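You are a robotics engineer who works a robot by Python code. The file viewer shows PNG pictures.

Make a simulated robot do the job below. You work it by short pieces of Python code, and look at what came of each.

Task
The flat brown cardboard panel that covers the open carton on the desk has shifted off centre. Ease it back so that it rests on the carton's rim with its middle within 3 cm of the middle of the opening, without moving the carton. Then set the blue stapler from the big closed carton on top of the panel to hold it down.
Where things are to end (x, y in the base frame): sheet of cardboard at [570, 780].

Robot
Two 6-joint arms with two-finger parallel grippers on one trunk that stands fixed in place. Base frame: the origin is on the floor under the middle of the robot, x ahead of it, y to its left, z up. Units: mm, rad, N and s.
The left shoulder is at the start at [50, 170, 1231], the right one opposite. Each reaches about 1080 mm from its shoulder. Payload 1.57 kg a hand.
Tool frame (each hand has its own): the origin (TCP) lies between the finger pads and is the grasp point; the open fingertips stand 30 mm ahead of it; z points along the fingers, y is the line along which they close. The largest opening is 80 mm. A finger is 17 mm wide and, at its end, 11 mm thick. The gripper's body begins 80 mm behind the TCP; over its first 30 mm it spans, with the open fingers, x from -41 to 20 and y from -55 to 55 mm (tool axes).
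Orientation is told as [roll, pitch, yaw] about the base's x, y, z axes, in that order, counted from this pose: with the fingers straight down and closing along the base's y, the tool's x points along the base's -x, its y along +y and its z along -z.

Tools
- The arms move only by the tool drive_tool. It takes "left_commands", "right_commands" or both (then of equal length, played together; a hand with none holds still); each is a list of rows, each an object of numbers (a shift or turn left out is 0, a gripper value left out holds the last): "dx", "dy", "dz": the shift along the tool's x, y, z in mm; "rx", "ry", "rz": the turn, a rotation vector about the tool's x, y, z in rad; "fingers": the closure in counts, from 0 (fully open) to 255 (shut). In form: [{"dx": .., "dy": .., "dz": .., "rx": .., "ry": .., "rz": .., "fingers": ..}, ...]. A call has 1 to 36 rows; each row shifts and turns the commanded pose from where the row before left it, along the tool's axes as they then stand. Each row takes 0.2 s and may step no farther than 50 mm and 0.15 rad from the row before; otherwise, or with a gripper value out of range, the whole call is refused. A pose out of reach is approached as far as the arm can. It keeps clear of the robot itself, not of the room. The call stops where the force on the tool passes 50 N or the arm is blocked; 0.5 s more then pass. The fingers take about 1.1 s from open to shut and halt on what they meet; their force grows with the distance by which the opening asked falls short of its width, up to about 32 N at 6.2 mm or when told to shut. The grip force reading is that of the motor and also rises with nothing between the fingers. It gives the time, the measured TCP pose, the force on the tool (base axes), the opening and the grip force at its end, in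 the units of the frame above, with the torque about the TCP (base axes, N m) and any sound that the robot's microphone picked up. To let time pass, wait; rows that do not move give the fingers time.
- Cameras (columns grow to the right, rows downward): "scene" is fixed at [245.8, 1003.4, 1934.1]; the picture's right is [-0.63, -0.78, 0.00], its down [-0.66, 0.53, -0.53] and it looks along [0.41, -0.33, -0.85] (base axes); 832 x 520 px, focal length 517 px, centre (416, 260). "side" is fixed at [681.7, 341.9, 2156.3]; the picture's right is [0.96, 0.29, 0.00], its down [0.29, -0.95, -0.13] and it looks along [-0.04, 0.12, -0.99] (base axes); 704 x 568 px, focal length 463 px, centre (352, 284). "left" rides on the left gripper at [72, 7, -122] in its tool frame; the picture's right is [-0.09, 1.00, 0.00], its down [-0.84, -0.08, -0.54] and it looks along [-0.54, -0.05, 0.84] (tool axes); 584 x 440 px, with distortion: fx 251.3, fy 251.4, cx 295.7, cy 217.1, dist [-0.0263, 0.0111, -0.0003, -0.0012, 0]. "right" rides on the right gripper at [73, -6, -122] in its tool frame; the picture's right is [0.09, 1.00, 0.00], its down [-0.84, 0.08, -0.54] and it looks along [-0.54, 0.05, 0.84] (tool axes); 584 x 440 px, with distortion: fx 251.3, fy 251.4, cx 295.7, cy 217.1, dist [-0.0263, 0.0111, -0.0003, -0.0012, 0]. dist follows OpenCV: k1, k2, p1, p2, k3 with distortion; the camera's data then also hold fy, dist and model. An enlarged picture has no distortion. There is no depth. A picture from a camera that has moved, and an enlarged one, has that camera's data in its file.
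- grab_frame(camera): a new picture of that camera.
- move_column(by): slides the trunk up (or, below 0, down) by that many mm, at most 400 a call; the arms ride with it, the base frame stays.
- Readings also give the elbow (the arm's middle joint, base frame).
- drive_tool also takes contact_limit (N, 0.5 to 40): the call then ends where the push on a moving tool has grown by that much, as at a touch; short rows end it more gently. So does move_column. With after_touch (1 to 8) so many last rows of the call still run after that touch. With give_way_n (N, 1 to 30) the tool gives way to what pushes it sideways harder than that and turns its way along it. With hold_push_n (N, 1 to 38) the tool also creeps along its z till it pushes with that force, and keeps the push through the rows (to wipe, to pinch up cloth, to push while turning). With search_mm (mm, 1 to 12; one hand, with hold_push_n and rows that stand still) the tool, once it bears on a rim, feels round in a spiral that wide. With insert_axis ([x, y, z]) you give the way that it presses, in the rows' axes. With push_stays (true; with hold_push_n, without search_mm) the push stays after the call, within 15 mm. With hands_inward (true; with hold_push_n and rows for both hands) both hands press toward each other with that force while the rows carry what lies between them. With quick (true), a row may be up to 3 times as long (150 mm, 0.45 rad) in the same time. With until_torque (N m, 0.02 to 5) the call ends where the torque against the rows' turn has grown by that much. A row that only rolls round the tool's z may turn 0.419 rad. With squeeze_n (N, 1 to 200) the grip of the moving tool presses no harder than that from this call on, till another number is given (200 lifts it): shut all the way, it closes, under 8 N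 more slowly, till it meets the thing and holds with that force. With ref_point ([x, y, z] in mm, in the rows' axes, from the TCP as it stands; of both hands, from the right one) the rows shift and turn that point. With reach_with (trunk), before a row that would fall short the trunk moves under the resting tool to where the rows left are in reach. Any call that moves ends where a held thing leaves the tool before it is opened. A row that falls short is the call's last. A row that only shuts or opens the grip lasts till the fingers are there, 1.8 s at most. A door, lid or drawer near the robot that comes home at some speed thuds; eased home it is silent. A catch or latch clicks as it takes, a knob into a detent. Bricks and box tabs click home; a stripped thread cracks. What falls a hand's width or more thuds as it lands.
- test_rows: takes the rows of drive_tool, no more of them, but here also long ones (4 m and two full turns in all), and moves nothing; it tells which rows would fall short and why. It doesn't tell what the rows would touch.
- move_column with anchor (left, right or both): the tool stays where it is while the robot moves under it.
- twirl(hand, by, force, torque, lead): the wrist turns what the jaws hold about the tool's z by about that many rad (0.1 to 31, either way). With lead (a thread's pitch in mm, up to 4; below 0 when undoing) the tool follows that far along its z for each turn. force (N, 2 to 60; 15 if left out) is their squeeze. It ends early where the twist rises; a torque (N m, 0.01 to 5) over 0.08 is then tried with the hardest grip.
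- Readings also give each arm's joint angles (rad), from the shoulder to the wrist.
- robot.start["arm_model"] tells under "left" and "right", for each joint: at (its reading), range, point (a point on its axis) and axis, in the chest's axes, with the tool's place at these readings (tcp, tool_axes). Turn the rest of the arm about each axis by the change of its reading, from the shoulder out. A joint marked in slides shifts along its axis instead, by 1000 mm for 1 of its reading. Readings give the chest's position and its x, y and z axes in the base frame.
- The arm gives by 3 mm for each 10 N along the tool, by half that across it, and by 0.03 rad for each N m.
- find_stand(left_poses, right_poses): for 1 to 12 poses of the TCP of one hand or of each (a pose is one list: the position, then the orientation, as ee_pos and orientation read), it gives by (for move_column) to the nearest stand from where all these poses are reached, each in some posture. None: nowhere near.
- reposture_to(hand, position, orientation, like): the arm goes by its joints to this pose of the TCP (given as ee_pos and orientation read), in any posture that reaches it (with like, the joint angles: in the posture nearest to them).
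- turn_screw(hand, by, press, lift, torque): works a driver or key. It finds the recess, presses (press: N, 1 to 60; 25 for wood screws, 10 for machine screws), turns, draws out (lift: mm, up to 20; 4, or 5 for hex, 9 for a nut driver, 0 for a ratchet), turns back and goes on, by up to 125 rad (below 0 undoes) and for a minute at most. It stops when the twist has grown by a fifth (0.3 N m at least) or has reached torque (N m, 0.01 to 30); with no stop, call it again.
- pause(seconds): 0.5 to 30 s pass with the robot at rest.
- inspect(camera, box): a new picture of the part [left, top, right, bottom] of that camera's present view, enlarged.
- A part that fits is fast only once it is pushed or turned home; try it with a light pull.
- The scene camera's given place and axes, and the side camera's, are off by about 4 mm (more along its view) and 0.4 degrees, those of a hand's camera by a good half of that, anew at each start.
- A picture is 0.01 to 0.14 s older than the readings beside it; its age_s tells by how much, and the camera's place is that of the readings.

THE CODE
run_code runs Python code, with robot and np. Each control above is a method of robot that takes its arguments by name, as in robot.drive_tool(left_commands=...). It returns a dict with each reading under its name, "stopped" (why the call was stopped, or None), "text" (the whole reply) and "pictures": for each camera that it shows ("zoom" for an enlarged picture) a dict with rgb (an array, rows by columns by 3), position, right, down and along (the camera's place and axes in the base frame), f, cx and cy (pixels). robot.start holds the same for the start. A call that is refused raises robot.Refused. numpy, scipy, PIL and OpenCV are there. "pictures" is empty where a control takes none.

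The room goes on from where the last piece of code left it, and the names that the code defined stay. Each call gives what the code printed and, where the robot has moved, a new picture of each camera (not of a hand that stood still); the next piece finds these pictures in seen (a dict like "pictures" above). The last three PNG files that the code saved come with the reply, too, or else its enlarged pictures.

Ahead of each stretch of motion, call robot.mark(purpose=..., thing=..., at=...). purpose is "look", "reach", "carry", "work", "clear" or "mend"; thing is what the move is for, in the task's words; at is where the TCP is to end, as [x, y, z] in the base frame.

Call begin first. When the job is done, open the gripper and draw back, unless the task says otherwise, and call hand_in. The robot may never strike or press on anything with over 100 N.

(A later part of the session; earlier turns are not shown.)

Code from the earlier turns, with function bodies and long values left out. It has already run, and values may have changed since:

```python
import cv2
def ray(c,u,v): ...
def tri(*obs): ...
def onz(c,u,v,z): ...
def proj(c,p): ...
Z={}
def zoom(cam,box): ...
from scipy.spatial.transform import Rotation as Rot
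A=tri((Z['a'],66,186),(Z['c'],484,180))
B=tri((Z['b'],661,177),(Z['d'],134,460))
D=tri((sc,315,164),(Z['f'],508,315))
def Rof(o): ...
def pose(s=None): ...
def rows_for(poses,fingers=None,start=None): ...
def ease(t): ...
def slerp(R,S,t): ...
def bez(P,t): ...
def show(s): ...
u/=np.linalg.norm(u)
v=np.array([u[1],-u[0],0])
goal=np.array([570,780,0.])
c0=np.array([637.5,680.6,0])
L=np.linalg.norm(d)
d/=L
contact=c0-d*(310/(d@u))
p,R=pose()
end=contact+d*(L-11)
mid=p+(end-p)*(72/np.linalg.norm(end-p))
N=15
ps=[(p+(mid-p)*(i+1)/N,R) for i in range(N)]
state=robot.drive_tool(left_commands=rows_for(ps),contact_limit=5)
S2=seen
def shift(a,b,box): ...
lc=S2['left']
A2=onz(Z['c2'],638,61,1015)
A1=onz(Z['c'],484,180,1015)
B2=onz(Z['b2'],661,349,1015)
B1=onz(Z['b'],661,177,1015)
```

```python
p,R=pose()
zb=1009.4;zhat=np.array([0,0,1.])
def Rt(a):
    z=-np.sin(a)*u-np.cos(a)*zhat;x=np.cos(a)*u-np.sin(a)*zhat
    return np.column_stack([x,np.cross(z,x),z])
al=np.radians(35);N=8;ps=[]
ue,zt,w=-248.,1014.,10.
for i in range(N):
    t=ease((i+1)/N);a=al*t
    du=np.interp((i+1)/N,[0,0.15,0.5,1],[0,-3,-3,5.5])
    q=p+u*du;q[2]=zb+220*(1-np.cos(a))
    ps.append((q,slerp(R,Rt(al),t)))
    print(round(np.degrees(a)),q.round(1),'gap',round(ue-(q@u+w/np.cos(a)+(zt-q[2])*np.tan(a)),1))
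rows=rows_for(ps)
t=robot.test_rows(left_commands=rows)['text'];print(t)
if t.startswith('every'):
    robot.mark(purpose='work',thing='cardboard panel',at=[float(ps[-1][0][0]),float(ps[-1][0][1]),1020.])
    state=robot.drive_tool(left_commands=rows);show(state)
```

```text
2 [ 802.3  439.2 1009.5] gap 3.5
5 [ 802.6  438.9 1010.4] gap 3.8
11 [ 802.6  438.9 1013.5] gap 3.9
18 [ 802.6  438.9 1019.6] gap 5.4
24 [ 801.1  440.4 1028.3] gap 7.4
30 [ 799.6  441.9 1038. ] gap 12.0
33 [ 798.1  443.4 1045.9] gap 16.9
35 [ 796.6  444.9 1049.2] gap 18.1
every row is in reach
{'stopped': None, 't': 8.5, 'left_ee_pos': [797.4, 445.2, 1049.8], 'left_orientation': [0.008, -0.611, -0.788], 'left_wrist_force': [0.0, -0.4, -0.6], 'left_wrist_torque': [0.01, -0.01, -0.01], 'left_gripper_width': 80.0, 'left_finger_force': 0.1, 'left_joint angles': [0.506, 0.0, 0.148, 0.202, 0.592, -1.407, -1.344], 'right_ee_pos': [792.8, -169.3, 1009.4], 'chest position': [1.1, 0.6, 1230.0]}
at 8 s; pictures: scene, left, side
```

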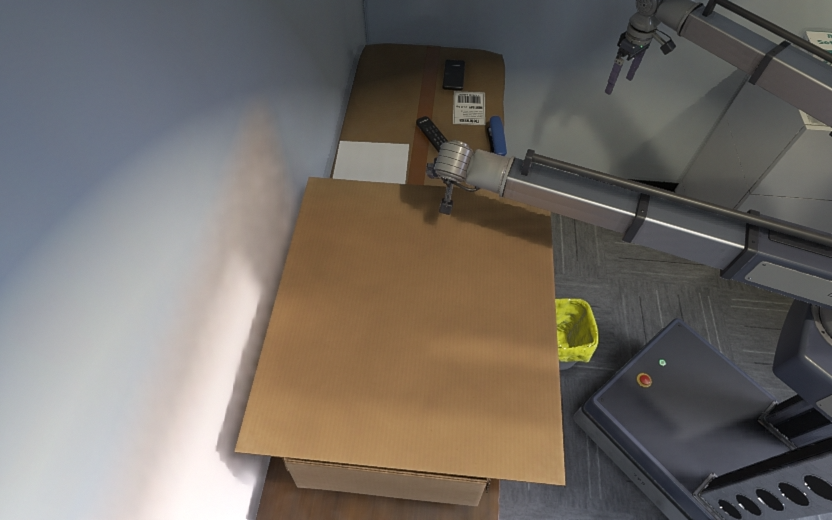

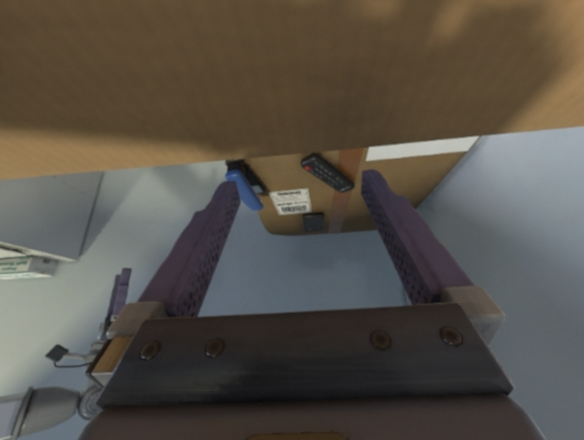

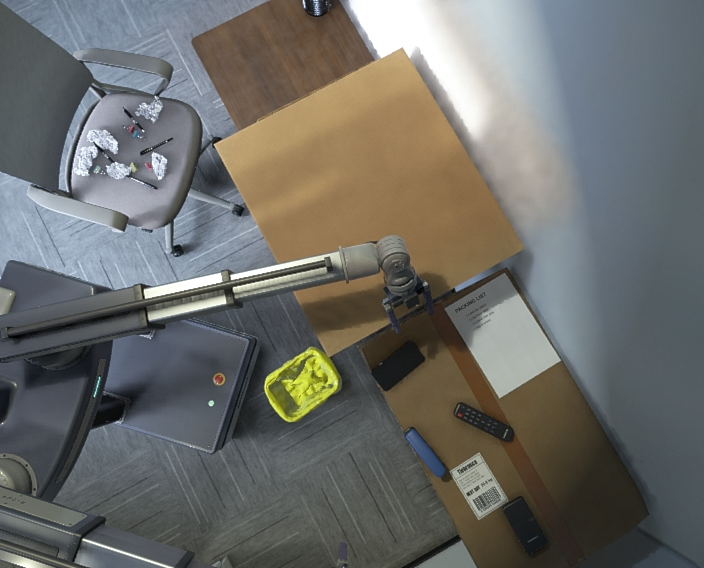

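```python
S3=seen
Z['e3']=zoom('left',[180,110,420,210])
def edge_pts(c,cols,r0,r1):
    g=cv2.GaussianBlur(c['rgb'].astype(np.float32),(0,0),1)
    out=[]
    for x in cols:
        dd=np.linalg.norm(g[r0+1:r1+1,x]-g[r0-1:r1-1,x],axis=1);out.append((x,r0+int(dd.argmax())))
    return out
e2=edge_pts(Z['e2'],[20,180,250,540,570],150,215);print(e2)
e3=edge_pts(Z['e3'],[20,60,90,500,540,570],160,250);print(e3)
for z in (1006,1010,1014,1018):
    print(z,[round(float(onz(Z['e2'],x,y,z)@u),1) for x,y in e2],[round(float(onz(Z['e3'],x,y,z)@u),1) for x,y in e3])
p,R=pose();print(p@u,p@v,R.round(3))
```

```text
[(20, 206), (180, 195), (250, 190), (540, 187), (570, 165)]
[(20, 230), (60, 227), (90, 224), (500, 186), (540, 182), (570, 179)]
1006 [-252.9, -253.2, -253.3, -258.2, -253.2] [-261.5, -261.9, -261.9, -262.7, -262.6, -262.6]
1010 [-250.8, -251.0, -251.2, -256.0, -251.0] [-256.2, -256.5, -256.4, -257.2, -257.2, -257.2]
1014 [-248.7, -249.0, -249.1, -253.8, -248.9] [-250.7, -251.2, -251.1, -251.9, -251.8, -251.7]
1018 [-246.5, -246.8, -246.9, -251.4, -246.8] [-245.4, -245.7, -245.7, -246.4, -246.4, -246.4]
-254.01009367762592 877.2278337523744 [[-0.578  0.706  0.41 ]
 [ 0.581  0.708 -0.401]
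 [-0.574  0.007 -0.819]]
at 8 s; pictures: 036_zoom.png
```

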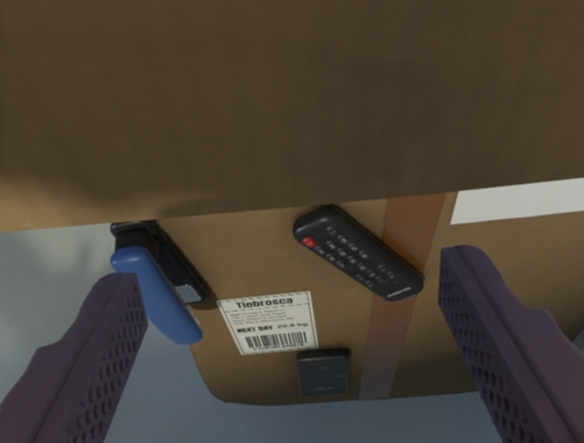

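```python
state=robot.move_column(by=-28,contact_limit=8);show(state)
Z['a4']=zoom('scene',[225,415,321,475]);Z['b4']=zoom('scene',[470,435,590,510])
```

```text
{'stopped': None, 't': 11.0, 'left_ee_pos': [797.4, 446.1, 1021.7], 'left_orientation': [0.008, -0.611, -0.788], 'left_wrist_force': [0.0, -0.2, 0.3], 'left_wrist_torque': [-0.01, 0.01, 0.02], 'left_gripper_width': 80.0, 'left_finger_force': 0.1, 'left_joint angles': [0.506, 0.0, 0.148, 0.202, 0.592, -1.407, -1.342], 'right_ee_pos': [792.6, -169.0, 980.8], 'chest position': [1.6, 1.0, 1202.0]}
at 11 s; pictures: scene, right, left, side, 038_zoom.png, 039_zoom.png
```

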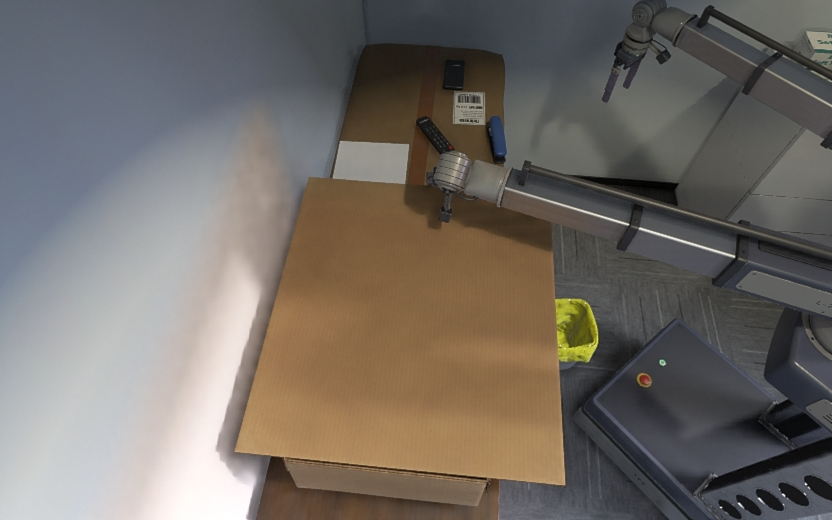

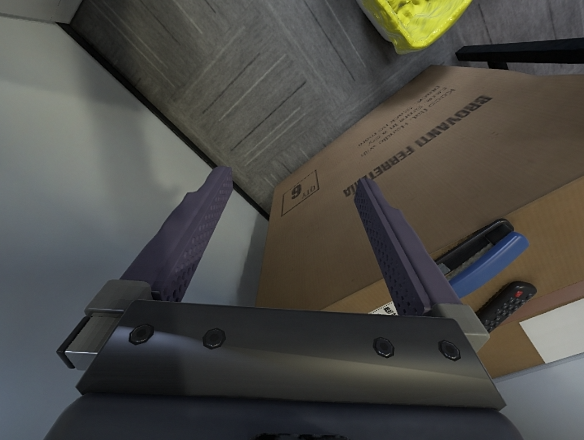

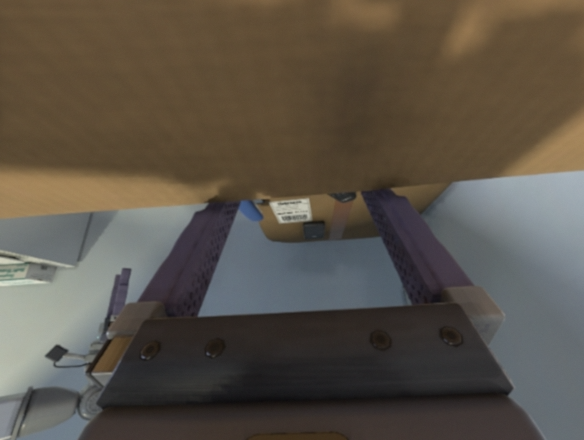

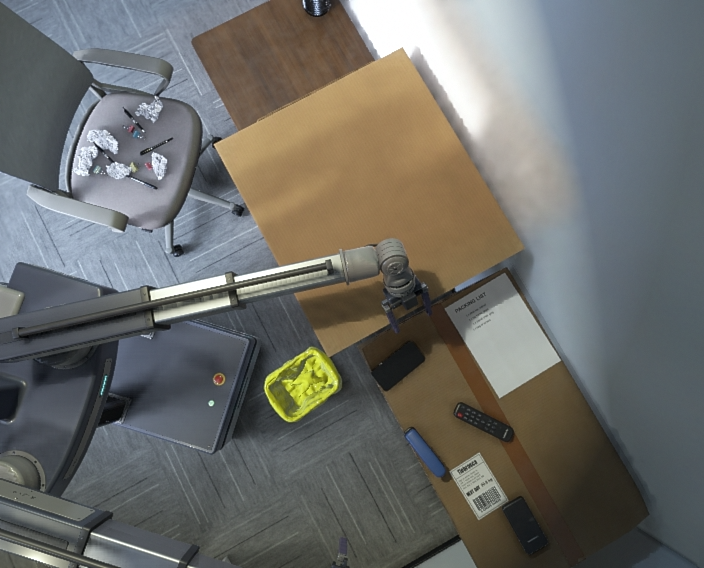

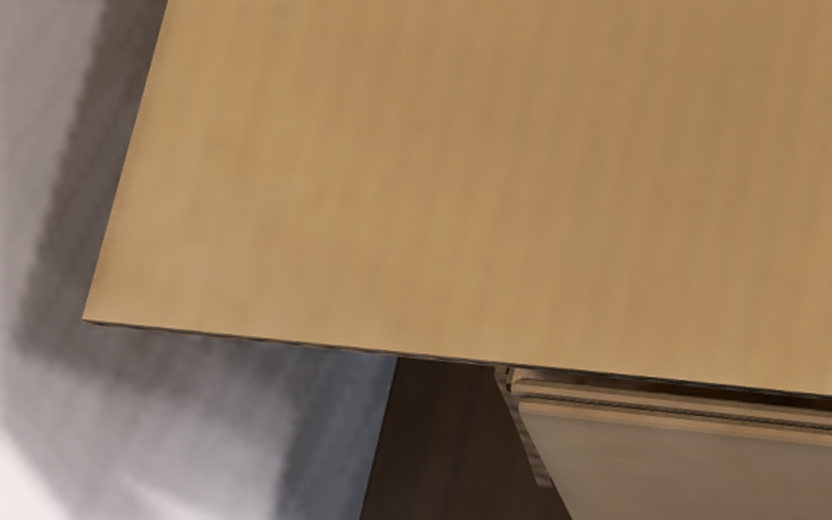

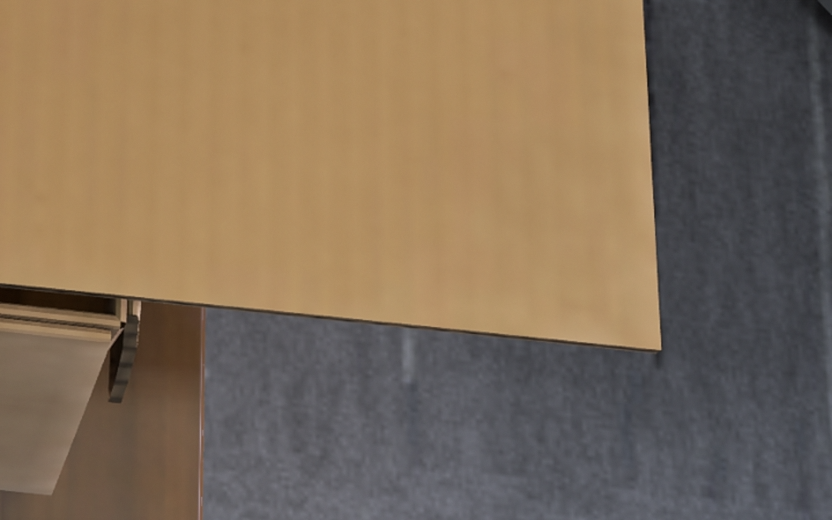

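```python
Z['e4']=zoom('left',[180,160,420,260])
e4=edge_pts(Z['e4'],[20,50,280,330,400,560],150,215);print(e4)
for z in (1010,1014,1018,1022):
    print(z,[round(float(onz(Z['e3'],x,y,z)@u),1) for x,y in e3],[round(float(onz(Z['e4'],x,y,z)@u),1) for x,y in e4])
print(shift(Z['b2'],Z['b4'],(600,300,700,390)))
Z['g4']=zoom('side',[375,275,445,340])
Z['l4']=zoom('left',[190,175,270,235])
```

```text
[(20, 208), (50, 206), (280, 196), (330, 184), (400, 194), (560, 163)]
1010 [-256.2, -256.5, -256.4, -257.2, -257.2, -257.2] [-259.4, -259.8, -265.4, -261.1, -270.4, -260.6]
1014 [-250.7, -251.2, -251.1, -251.9, -251.8, -251.7] [-251.6, -251.9, -257.3, -253.2, -262.0, -252.8]
1018 [-245.4, -245.7, -245.7, -246.4, -246.4, -246.4] [-243.9, -244.1, -249.2, -245.4, -253.6, -245.0]
1022 [-240.0, -240.4, -240.3, -241.0, -241.0, -240.9] [-236.1, -236.4, -241.1, -237.5, -245.3, -237.1]
(0, 0, 1.0)
at 11 s; pictures: 041_zoom.png, 042_zoom.png, 043_zoom.png
```

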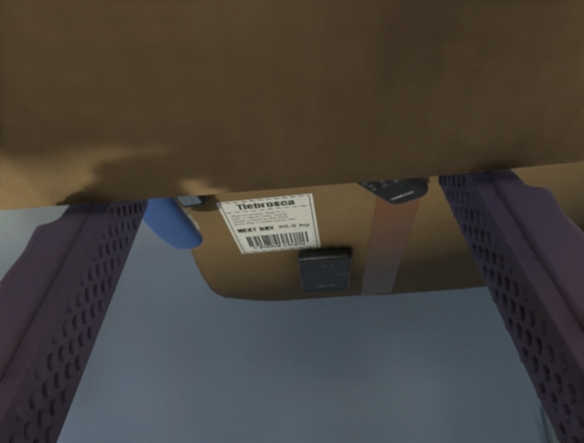

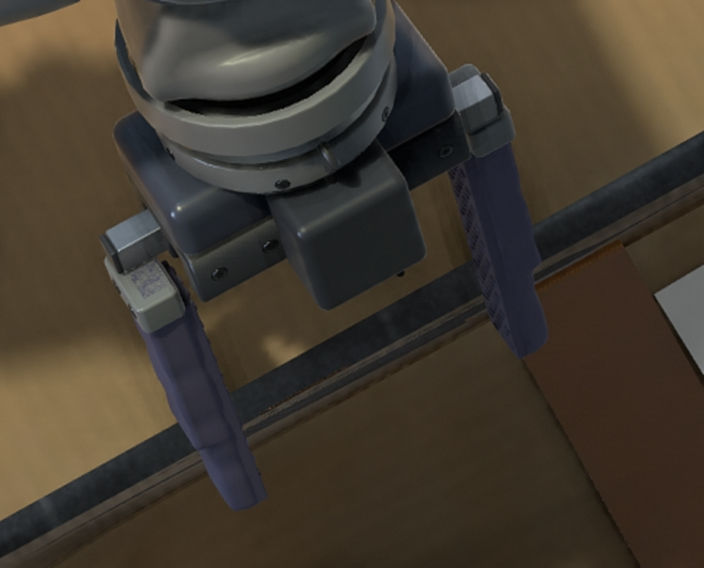

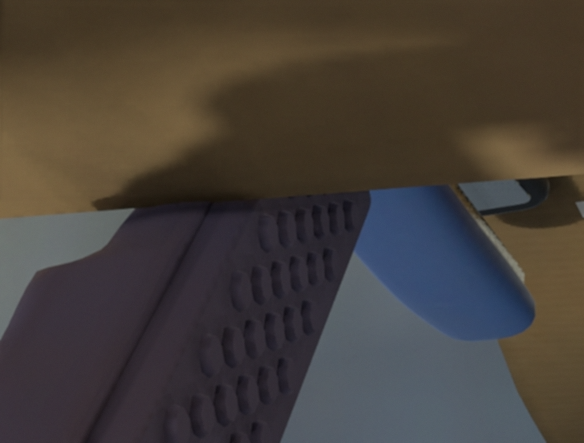

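```python
state=robot.move_column(by=-6,contact_limit=8);show(state)
Z['a5']=zoom('scene',[225,415,321,475]);Z['b5']=zoom('scene',[470,435,590,510]);Z['c5']=zoom('side',[330,40,410,105])
print(shift(Z['b'],Z['b5'],(20,380,150,505)))
```

```text
{'stopped': None, 't': 12.1, 'left_ee_pos': [797.1, 444.8, 1016.1], 'left_orientation': [0.003, -0.611, -0.785], 'left_wrist_force': [1.4, -0.8, 2.1], 'left_wrist_torque': [-0.08, 0.07, 0.02], 'left_gripper_width': 79.9, 'left_finger_force': 0.1, 'left_joint angles': [0.506, 0.0, 0.148, 0.202, 0.592, -1.408, -1.339], 'right_ee_pos': [792.5, -169.0, 976.5], 'chest position': [0.5, -0.5, 1196.1]}
(0, 2, 0.99)
at 12 s; pictures: scene, right, left, side, 045_zoom.png, 046_zoom.png, 047_zoom.png
```

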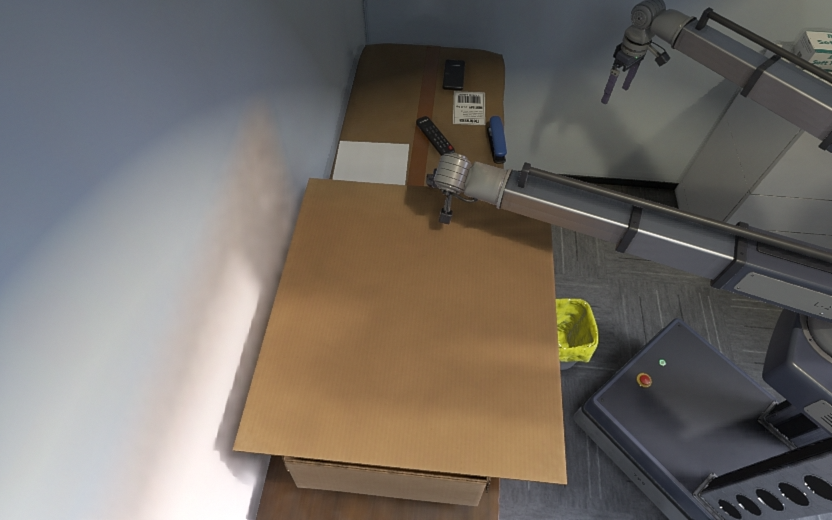

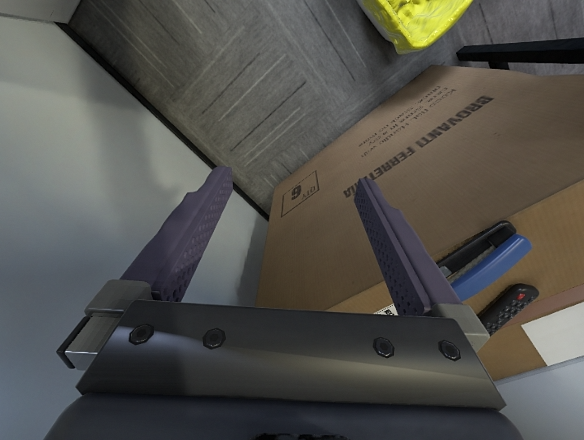

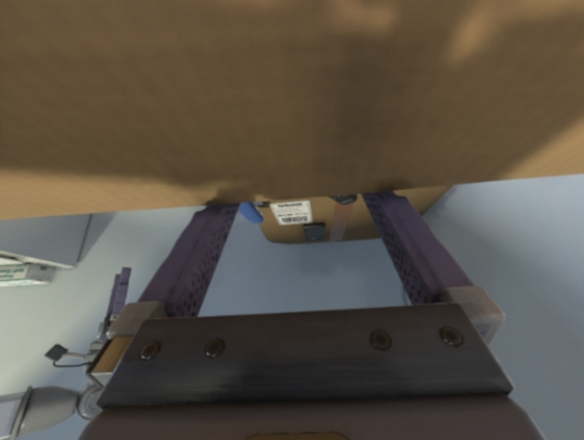

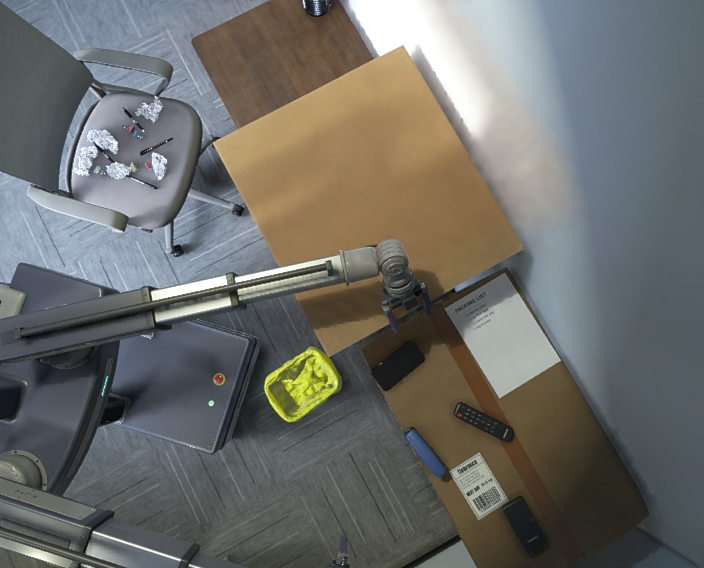

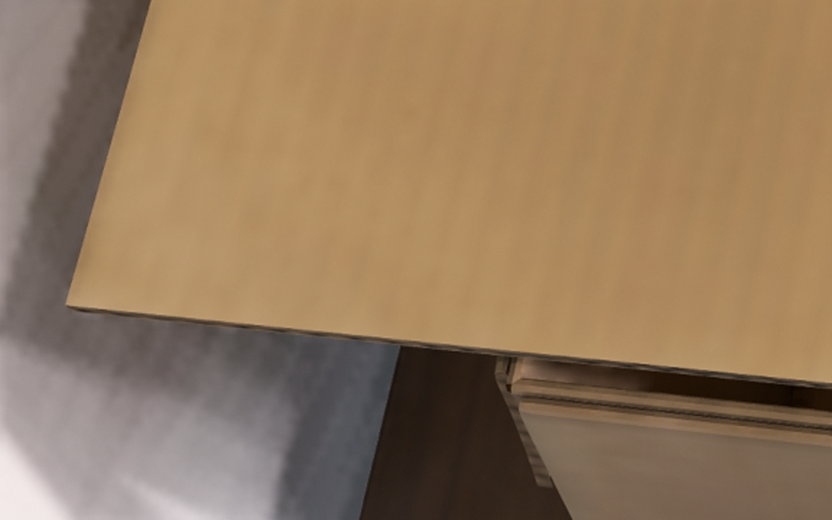

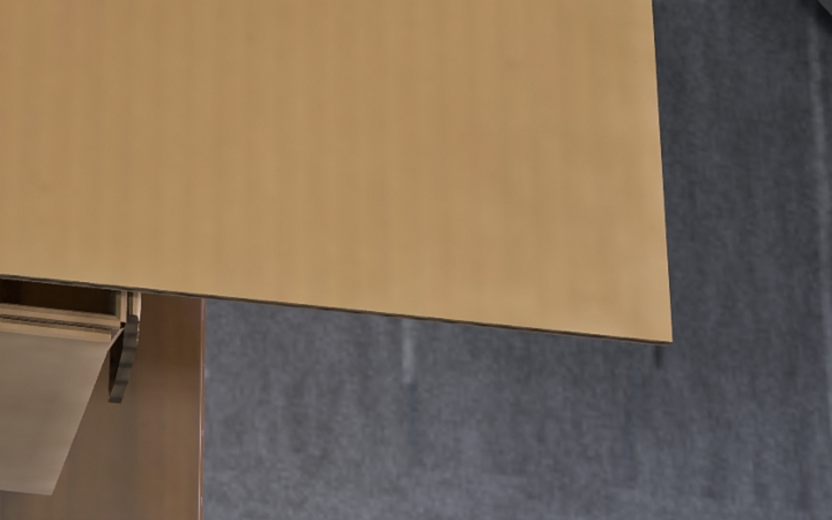

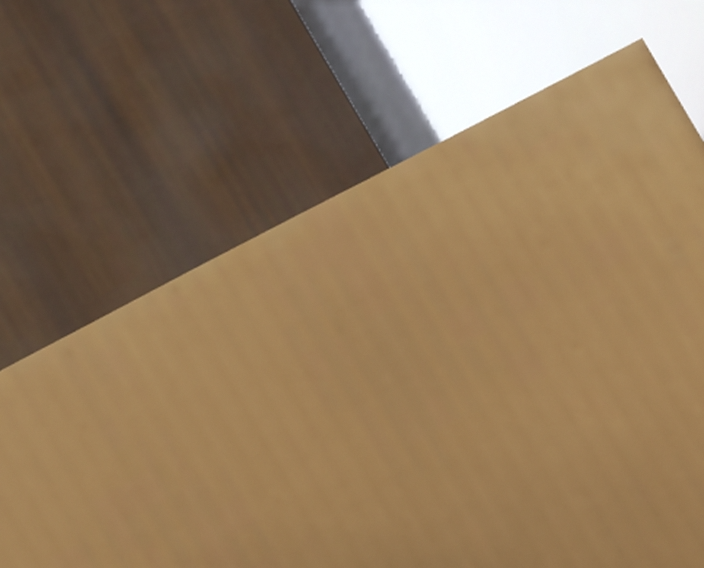

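```python
print('A now',tri((Z['a5'],66,305),(Z['c5'],643,38)),'before',tri((Z['a4'],82,319),(Z['c2'],638,61)))
p,R=pose()
disp=u*78+v*19;Ltot=np.linalg.norm(disp)
a0=np.arccos(-R[2,2]);N=17;ps=[]
for i in range(N):
    s=Ltot*(i+1)/N
    up=4.0*ease(np.clip((s-20)/22,0,1))
    a=np.arccos(np.cos(a0)-up/220)
    q=p+disp*(i+1)/N+zhat*up
    ps.append((q,R@Rot.from_rotvec(Rot.from_matrix(Rt(a0).T@Rt(a)).as_rotvec()).as_matrix()))
rows=rows_for(ps)
t=robot.test_rows(left_commands=rows)['text'];print(t)
if t.startswith('every'):
    robot.mark(purpose='work',thing='cardboard panel',at=ps[-1][0].tolist())
    state=robot.drive_tool(left_commands=rows,contact_limit=4.5);show(state)
    Z['a6']=zoom('scene',[195,460,291,520]);Z['b6']=zoom('scene',[470,435,590,510])
```

```text
A now (array([ 584.2, 1127.8, 1030.7]), [2.4, 2.4]) before (array([ 584. , 1128.1, 1019.5]), [2.2, 2.2])
every row is in reach
{'stopped': "stopped in row 8 (left hand): the force on the tool changed by as much as was asked; the commanded pose now lies on the row's line, as far along as the tool got", 't': 14.2, 'left_ee_pos': [782.3, 468.8, 1016.9], 'left_orientation': [0.003, -0.626, -0.783], 'left_wrist_force': [-0.6, -1.0, 2.5], 'left_wrist_torque': [0.06, -0.02, 0.02], 'left_gripper_width': 80.0, 'left_finger_force': 0.1, 'left_joint angles': [0.546, 0.0, 0.148, 0.202, 0.611, -1.428, -1.375], 'right_ee_pos': [792.5, -169.0, 976.5], 'chest position': [0.4, -0.4, 1196.0]}
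at 14 s; pictures: scene, left, side, 051_zoom.png, 052_zoom.png
```

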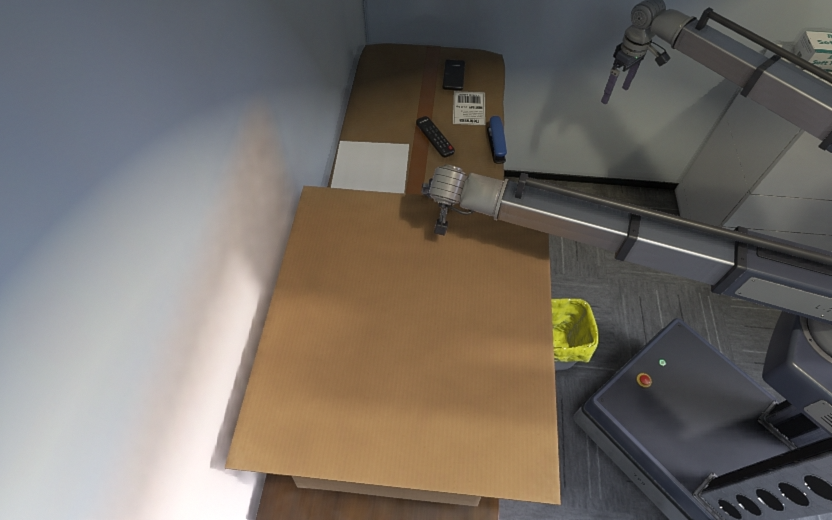

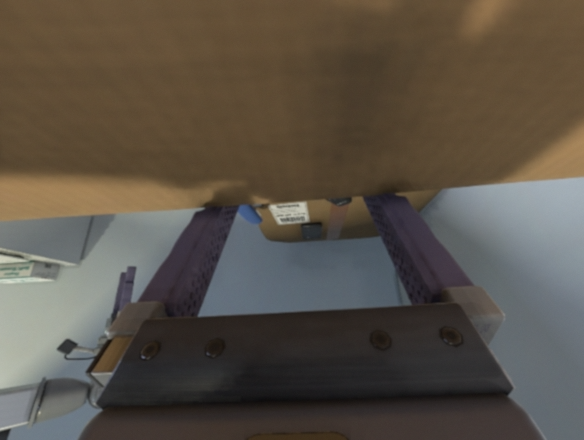

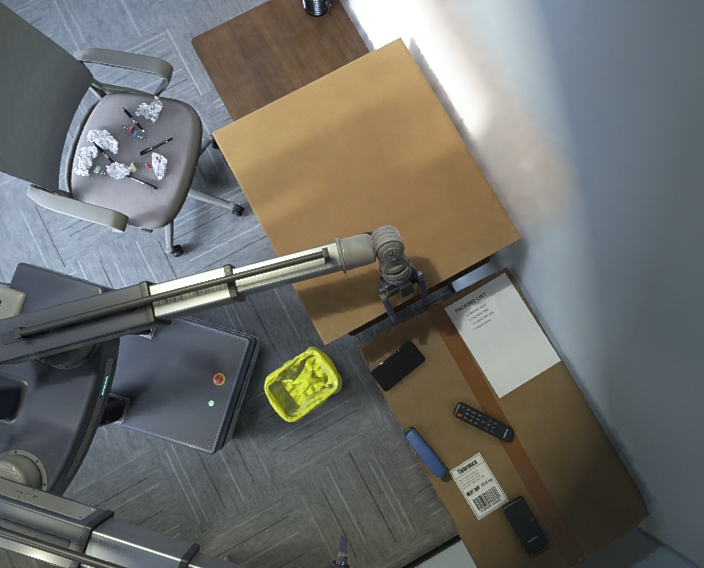

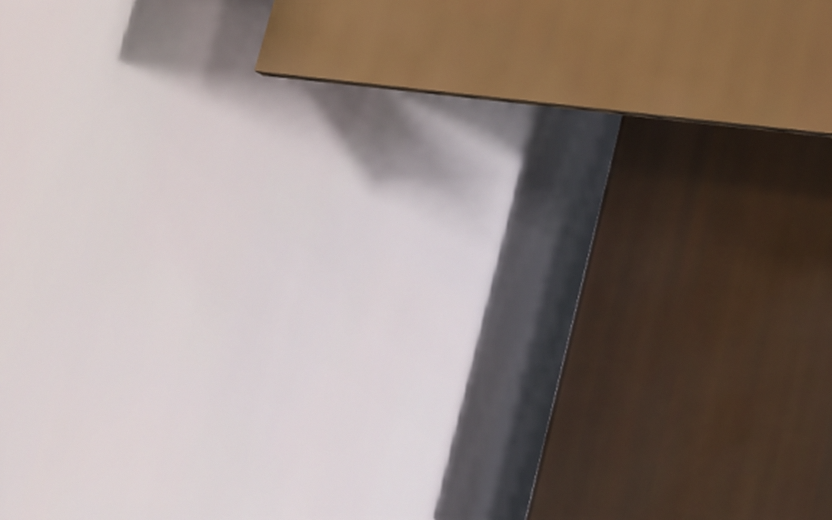

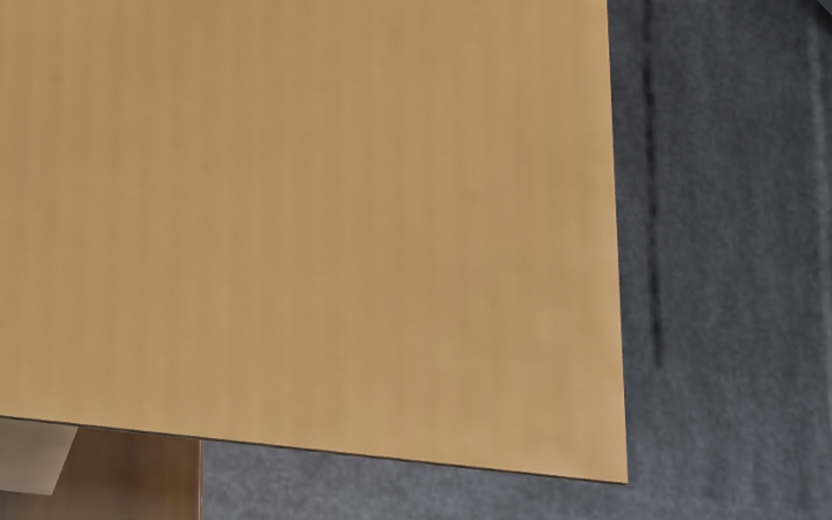

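```python
print('carton',shift(Z['b'],Z['b6'],(10,450,100,510)))
Z['c6']=zoom('side',[370,10,450,75]);Z['d6']=zoom('side',[190,100,270,165]);Z['f6']=zoom('side',[460,200,560,280])
```

```text
carton (-1, 2, 0.95)
at 14 s; pictures: 054_zoom.png, 055_zoom.png, 056_zoom.png
```

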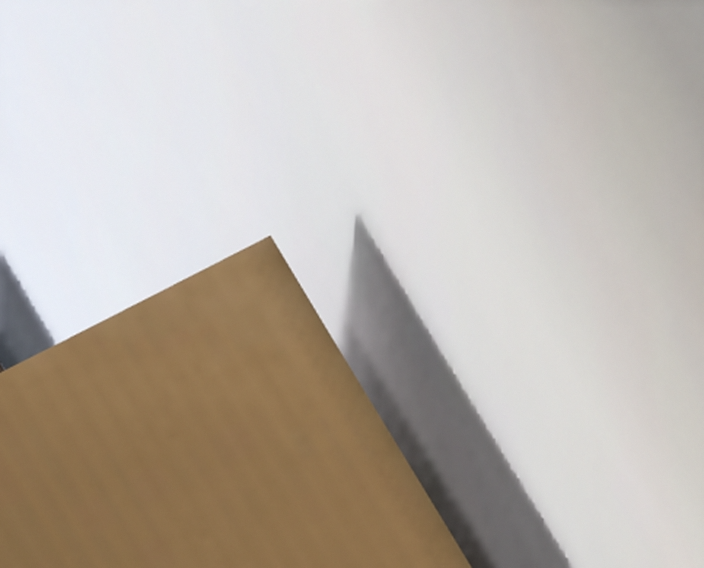

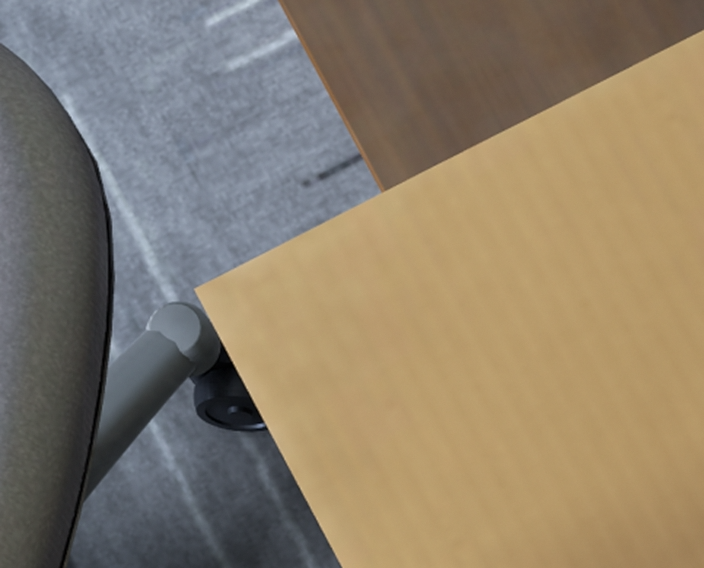

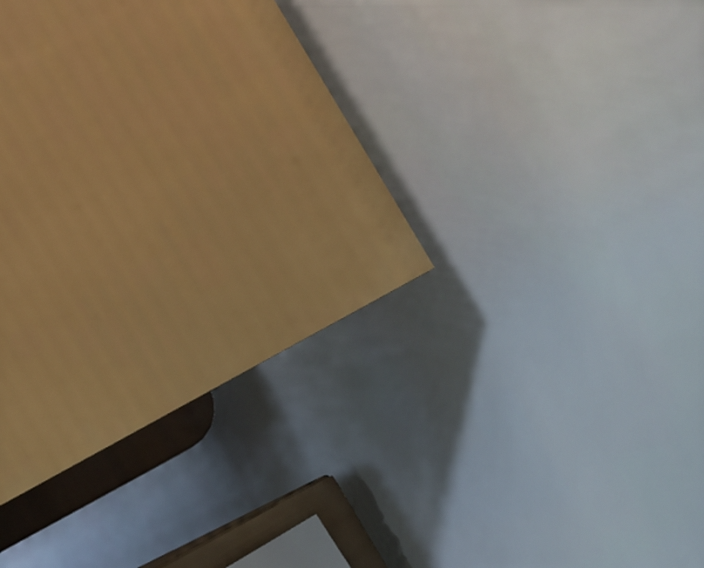

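```python
uv=lambda p:(round(float(p@u),1),round(float(p@v),1),round(float(p[2]),1))
A6=tri((Z['a6'],255,71),(Z['c6'],271,236));B6=tri((Z['b6'],628,483),(Z['d6'],194,288));D6=tri((seen['scene'],303,186.5),(Z['f6'],434,267))
W=tri((Z['a6'],119,61),(Z['c6'],358,213))
for n,a,b in (('A',A,A6),('B',B,B6),('D',D,D6)): print(n,uv(a[0]),uv(b[0]),b[1])
print('wall',uv(W[0]),W[1],'goal',uv(goal),'c0',uv(c0),'tcp',uv(pose()[0]))
```

```text
A (335.2, 1211.1, 1018.6) (405.1, 1221.9, 1019.9) [2.3, 2.3]
B (335.9, 653.2, 1017.7) (405.0, 664.5, 1019.2) [0.5, 0.5]
D (-285.9, 1213.8, 1005.6) (-214.3, 1226.7, 1006.0) [2.2, 2.2]
wall (404.5, 1253.0, 1010.0) [2.8, 2.8] goal (143.1, 955.4, 0.0) c0 (25.2, 932.2, 0.0) tcp (-226.7, 883.4, 1016.9)
at 14 s; pictures: none, as the robot has not moved
```

```python
p,R=pose()
disp=u*50+v*10;Ltot=np.linalg.norm(disp)
a0=np.arccos(-R[2,2]);N=11;ps=[]
for i in range(N):
    up=3.0*min(1,(i+1)/2)
    a=np.arccos(np.cos(a0)-up/220)
    q=p+disp*(i+1)/N+zhat*up
    ps.append((q,R@(Rt(a0).T@Rt(a))))
rows=rows_for(ps)
t=robot.test_rows(left_commands=rows)['text'];print(t)
if t.startswith('every'):
    robot.mark(purpose='work',thing='cardboard panel',at=ps[-1][0].tolist())
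    state=robot.drive_tool(left_commands=rows,contact_limit=5);show(state)
    Z['a7']=zoom('scene',[195,460,291,520]);Z['c7']=zoom('side',[350,0,430,65]);Z['d7']=zoom('side',[180,80,260,145])
```

```text
every row is in reach
{'stopped': "stopped in row 4 (left hand): the force on the tool changed by as much as was asked; the commanded pose now lies on the row's line, as far along as the tool got", 't': 15.5, 'left_ee_pos': [777.3, 476.7, 1022.3], 'left_orientation': [0.003, -0.651, -0.785], 'left_wrist_force': [0.5, -0.3, -0.3], 'left_wrist_torque': [-0.02, 0.04, 0.02], 'left_gripper_width': 80.0, 'left_finger_force': 0.1, 'left_joint angles': [0.564, 0.0, 0.147, 0.201, 0.639, -1.433, -1.395], 'right_ee_pos': [792.6, -169.0, 976.5], 'chest position': [0.5, -0.2, 1196.0]}
at 15 s; pictures: scene, left, side, 059_zoom.png, 060_zoom.png, 061_zoom.png
```

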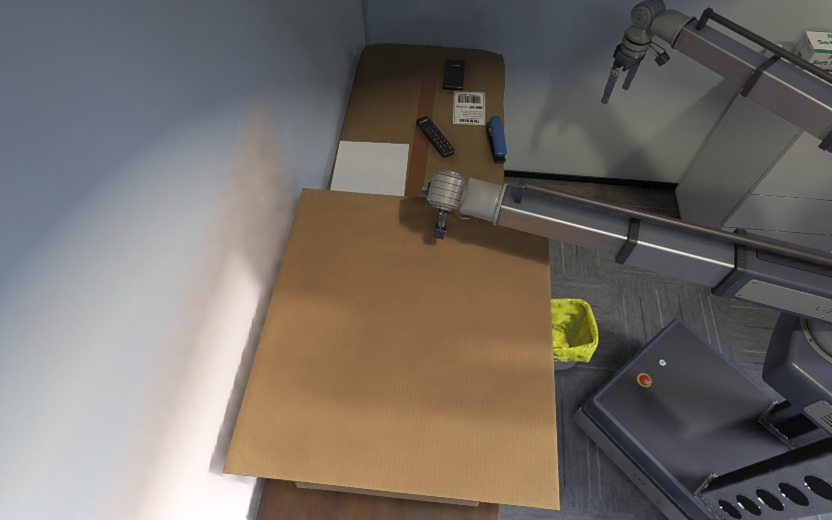

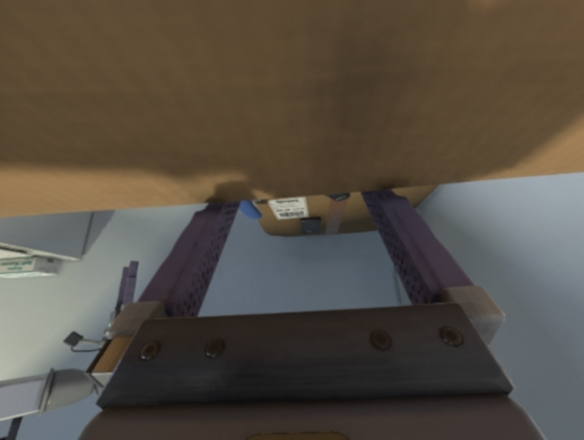

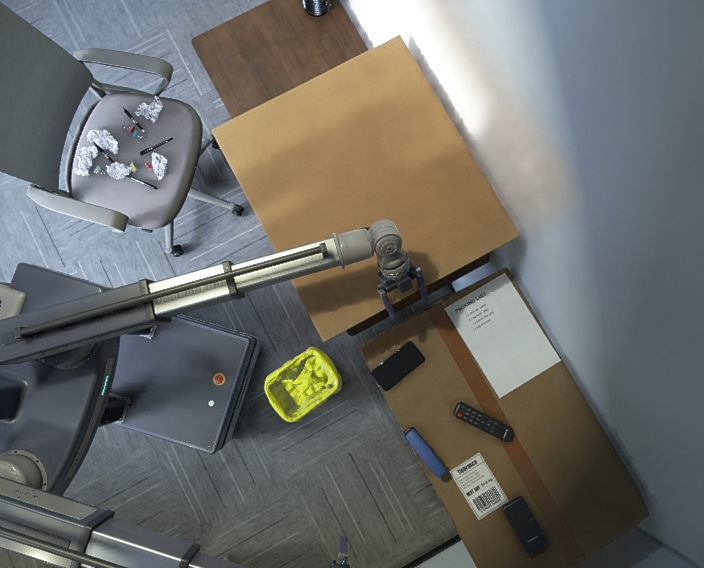

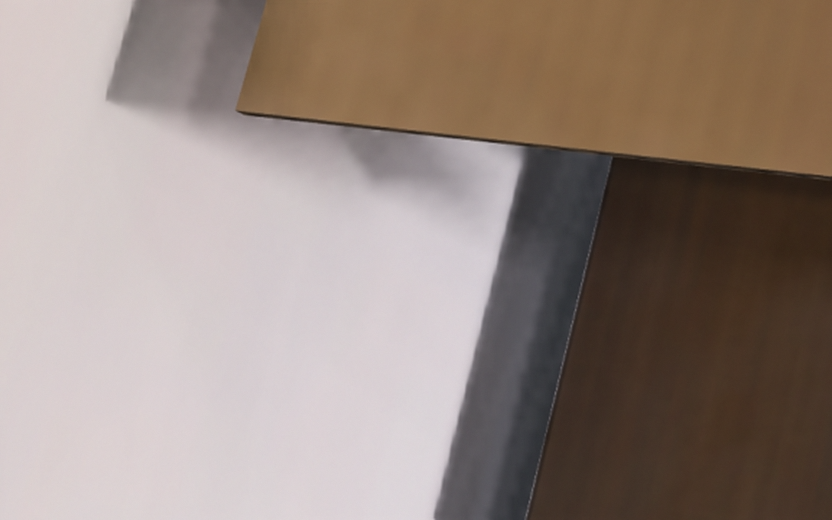

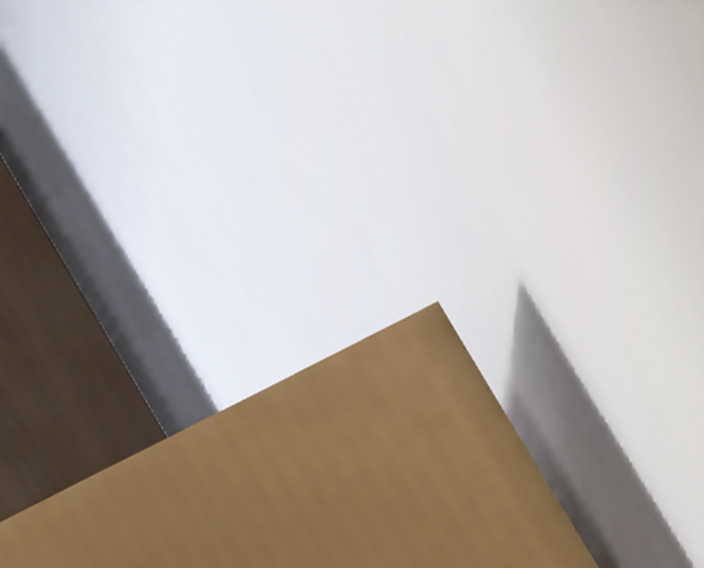

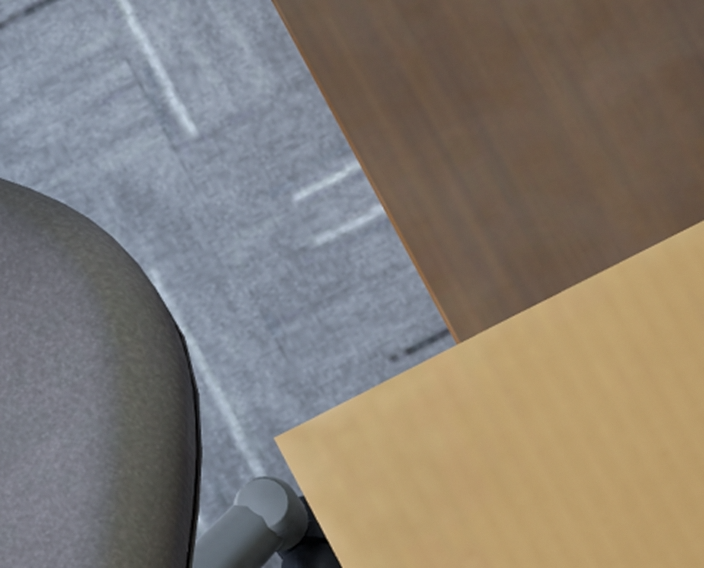

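```python
Z['b7']=zoom('scene',[470,435,590,510]);Z['fl7']=zoom('scene',[270,455,366,515]);Z['b7b']=zoom('scene',[470,460,566,520])
print('carton',shift(Z['b'],Z['b7'],(10,478,100,510)))
A7=tri((Z['a7'],235,110),(Z['c7'],438,302));print(uv(A7[0]),A7[1])
print(state['text'])
```

```text
carton (-1, 3, 0.97)
(412.4, 1223.5, 1020.0) [2.1, 2.1]
t: 15.5
left_ee_pos: [777.3, 476.7, 1022.3]
left_orientation: [0.003, -0.651, -0.785]
left_wrist_force: [0.5, -0.3, -0.3]
left_wrist_torque: [-0.02, 0.04, 0.02]
left_gripper_width: 80.0
left_finger_force: 0.1
left_joint angles: [0.564, 0.0, 0.147, 0.201, 0.639, -1.433, -1.395]
left_elbow: [599.2, 514.1, 1198.3]
right_ee_pos: [792.6, -169.0, 976.5]
right_orientation: [-0.002, 0.0, -0.002]
right_wrist_force: [-0.5, -0.6, 0.2]
right_wrist_torque: [0.02, -0.02, 0.0]
right_gripper_width: 79.8
right_finger_force: 0.0
right_joint angles: [0.0, 0.0, 0.171, 0.171, 0.0, -1.571, 0.0]
right_elbow: [691.7, -169.8, 1196.8]
left joints allow a turn about the tool's z of: [1.571, -4.363]
trunk travel left (down, up): [-703.0, 267.0]
chest position: [0.5, -0.2, 1196.0]
chest axes: [[1.0, 0.0001, -0.0008], [-0.0001, 1.0, -0.0006], [0.0008, 0.0006, 1.0]]
stopped in row 4 (left hand): the force on the tool changed by as much as was asked; the commanded pose now lies on the row's line, as far along as the tool got
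at 15 s; pictures: 063_zoom.png, 064_zoom.png, 065_zoom.png
```

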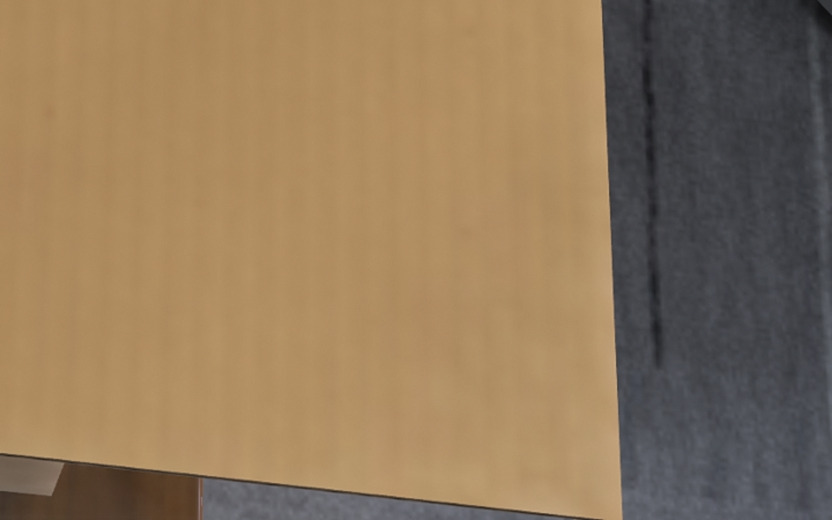

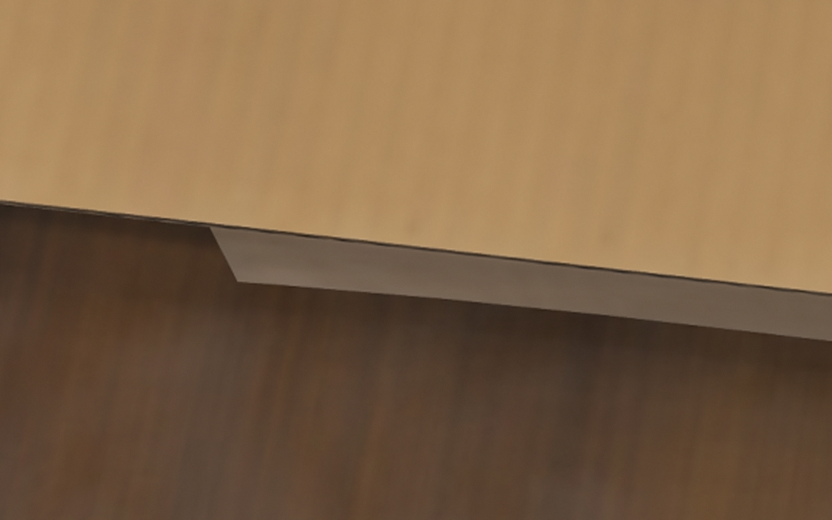

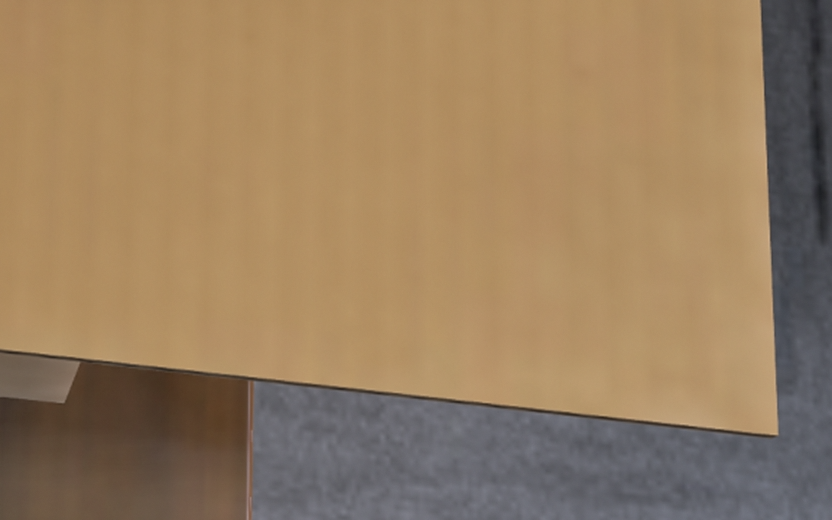

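```python
p,R=pose()
disp=u*43+v*9;N=10
ps=[(p+disp*(i+1)/N,R) for i in range(N)]
robot.mark(purpose='work',thing='cardboard panel',at=ps[-1][0].tolist())
state=robot.drive_tool(left_commands=rows_for(ps),contact_limit=8);show(state)
Z['a8']=zoom('scene',[195,460,291,520]);Z['c8']=zoom('side',[350,0,430,65]);Z['d8']=zoom('side',[180,80,260,145])
```

```text
{'stopped': "stopped in row 5 (left hand): the force on the tool changed by as much as was asked; the commanded pose now lies on the row's line, as far along as the tool got", 't': 16.9, 'left_ee_pos': [770.3, 486.1, 1021.3], 'left_orientation': [0.001, -0.655, -0.783], 'left_wrist_force': [1.1, -0.2, 0.2], 'left_wrist_torque': [-0.04, 0.02, -0.01], 'left_gripper_width': 80.0, 'left_finger_force': 0.1, 'left_joint angles': [0.579, 0.0, 0.147, 0.201, 0.641, -1.442, -1.405], 'right_ee_pos': [792.6, -168.8, 976.4], 'chest position': [0.5, -0.2, 1196.0]}
at 17 s; pictures: scene, left, side, 067_zoom.png, 068_zoom.png, 069_zoom.png
```

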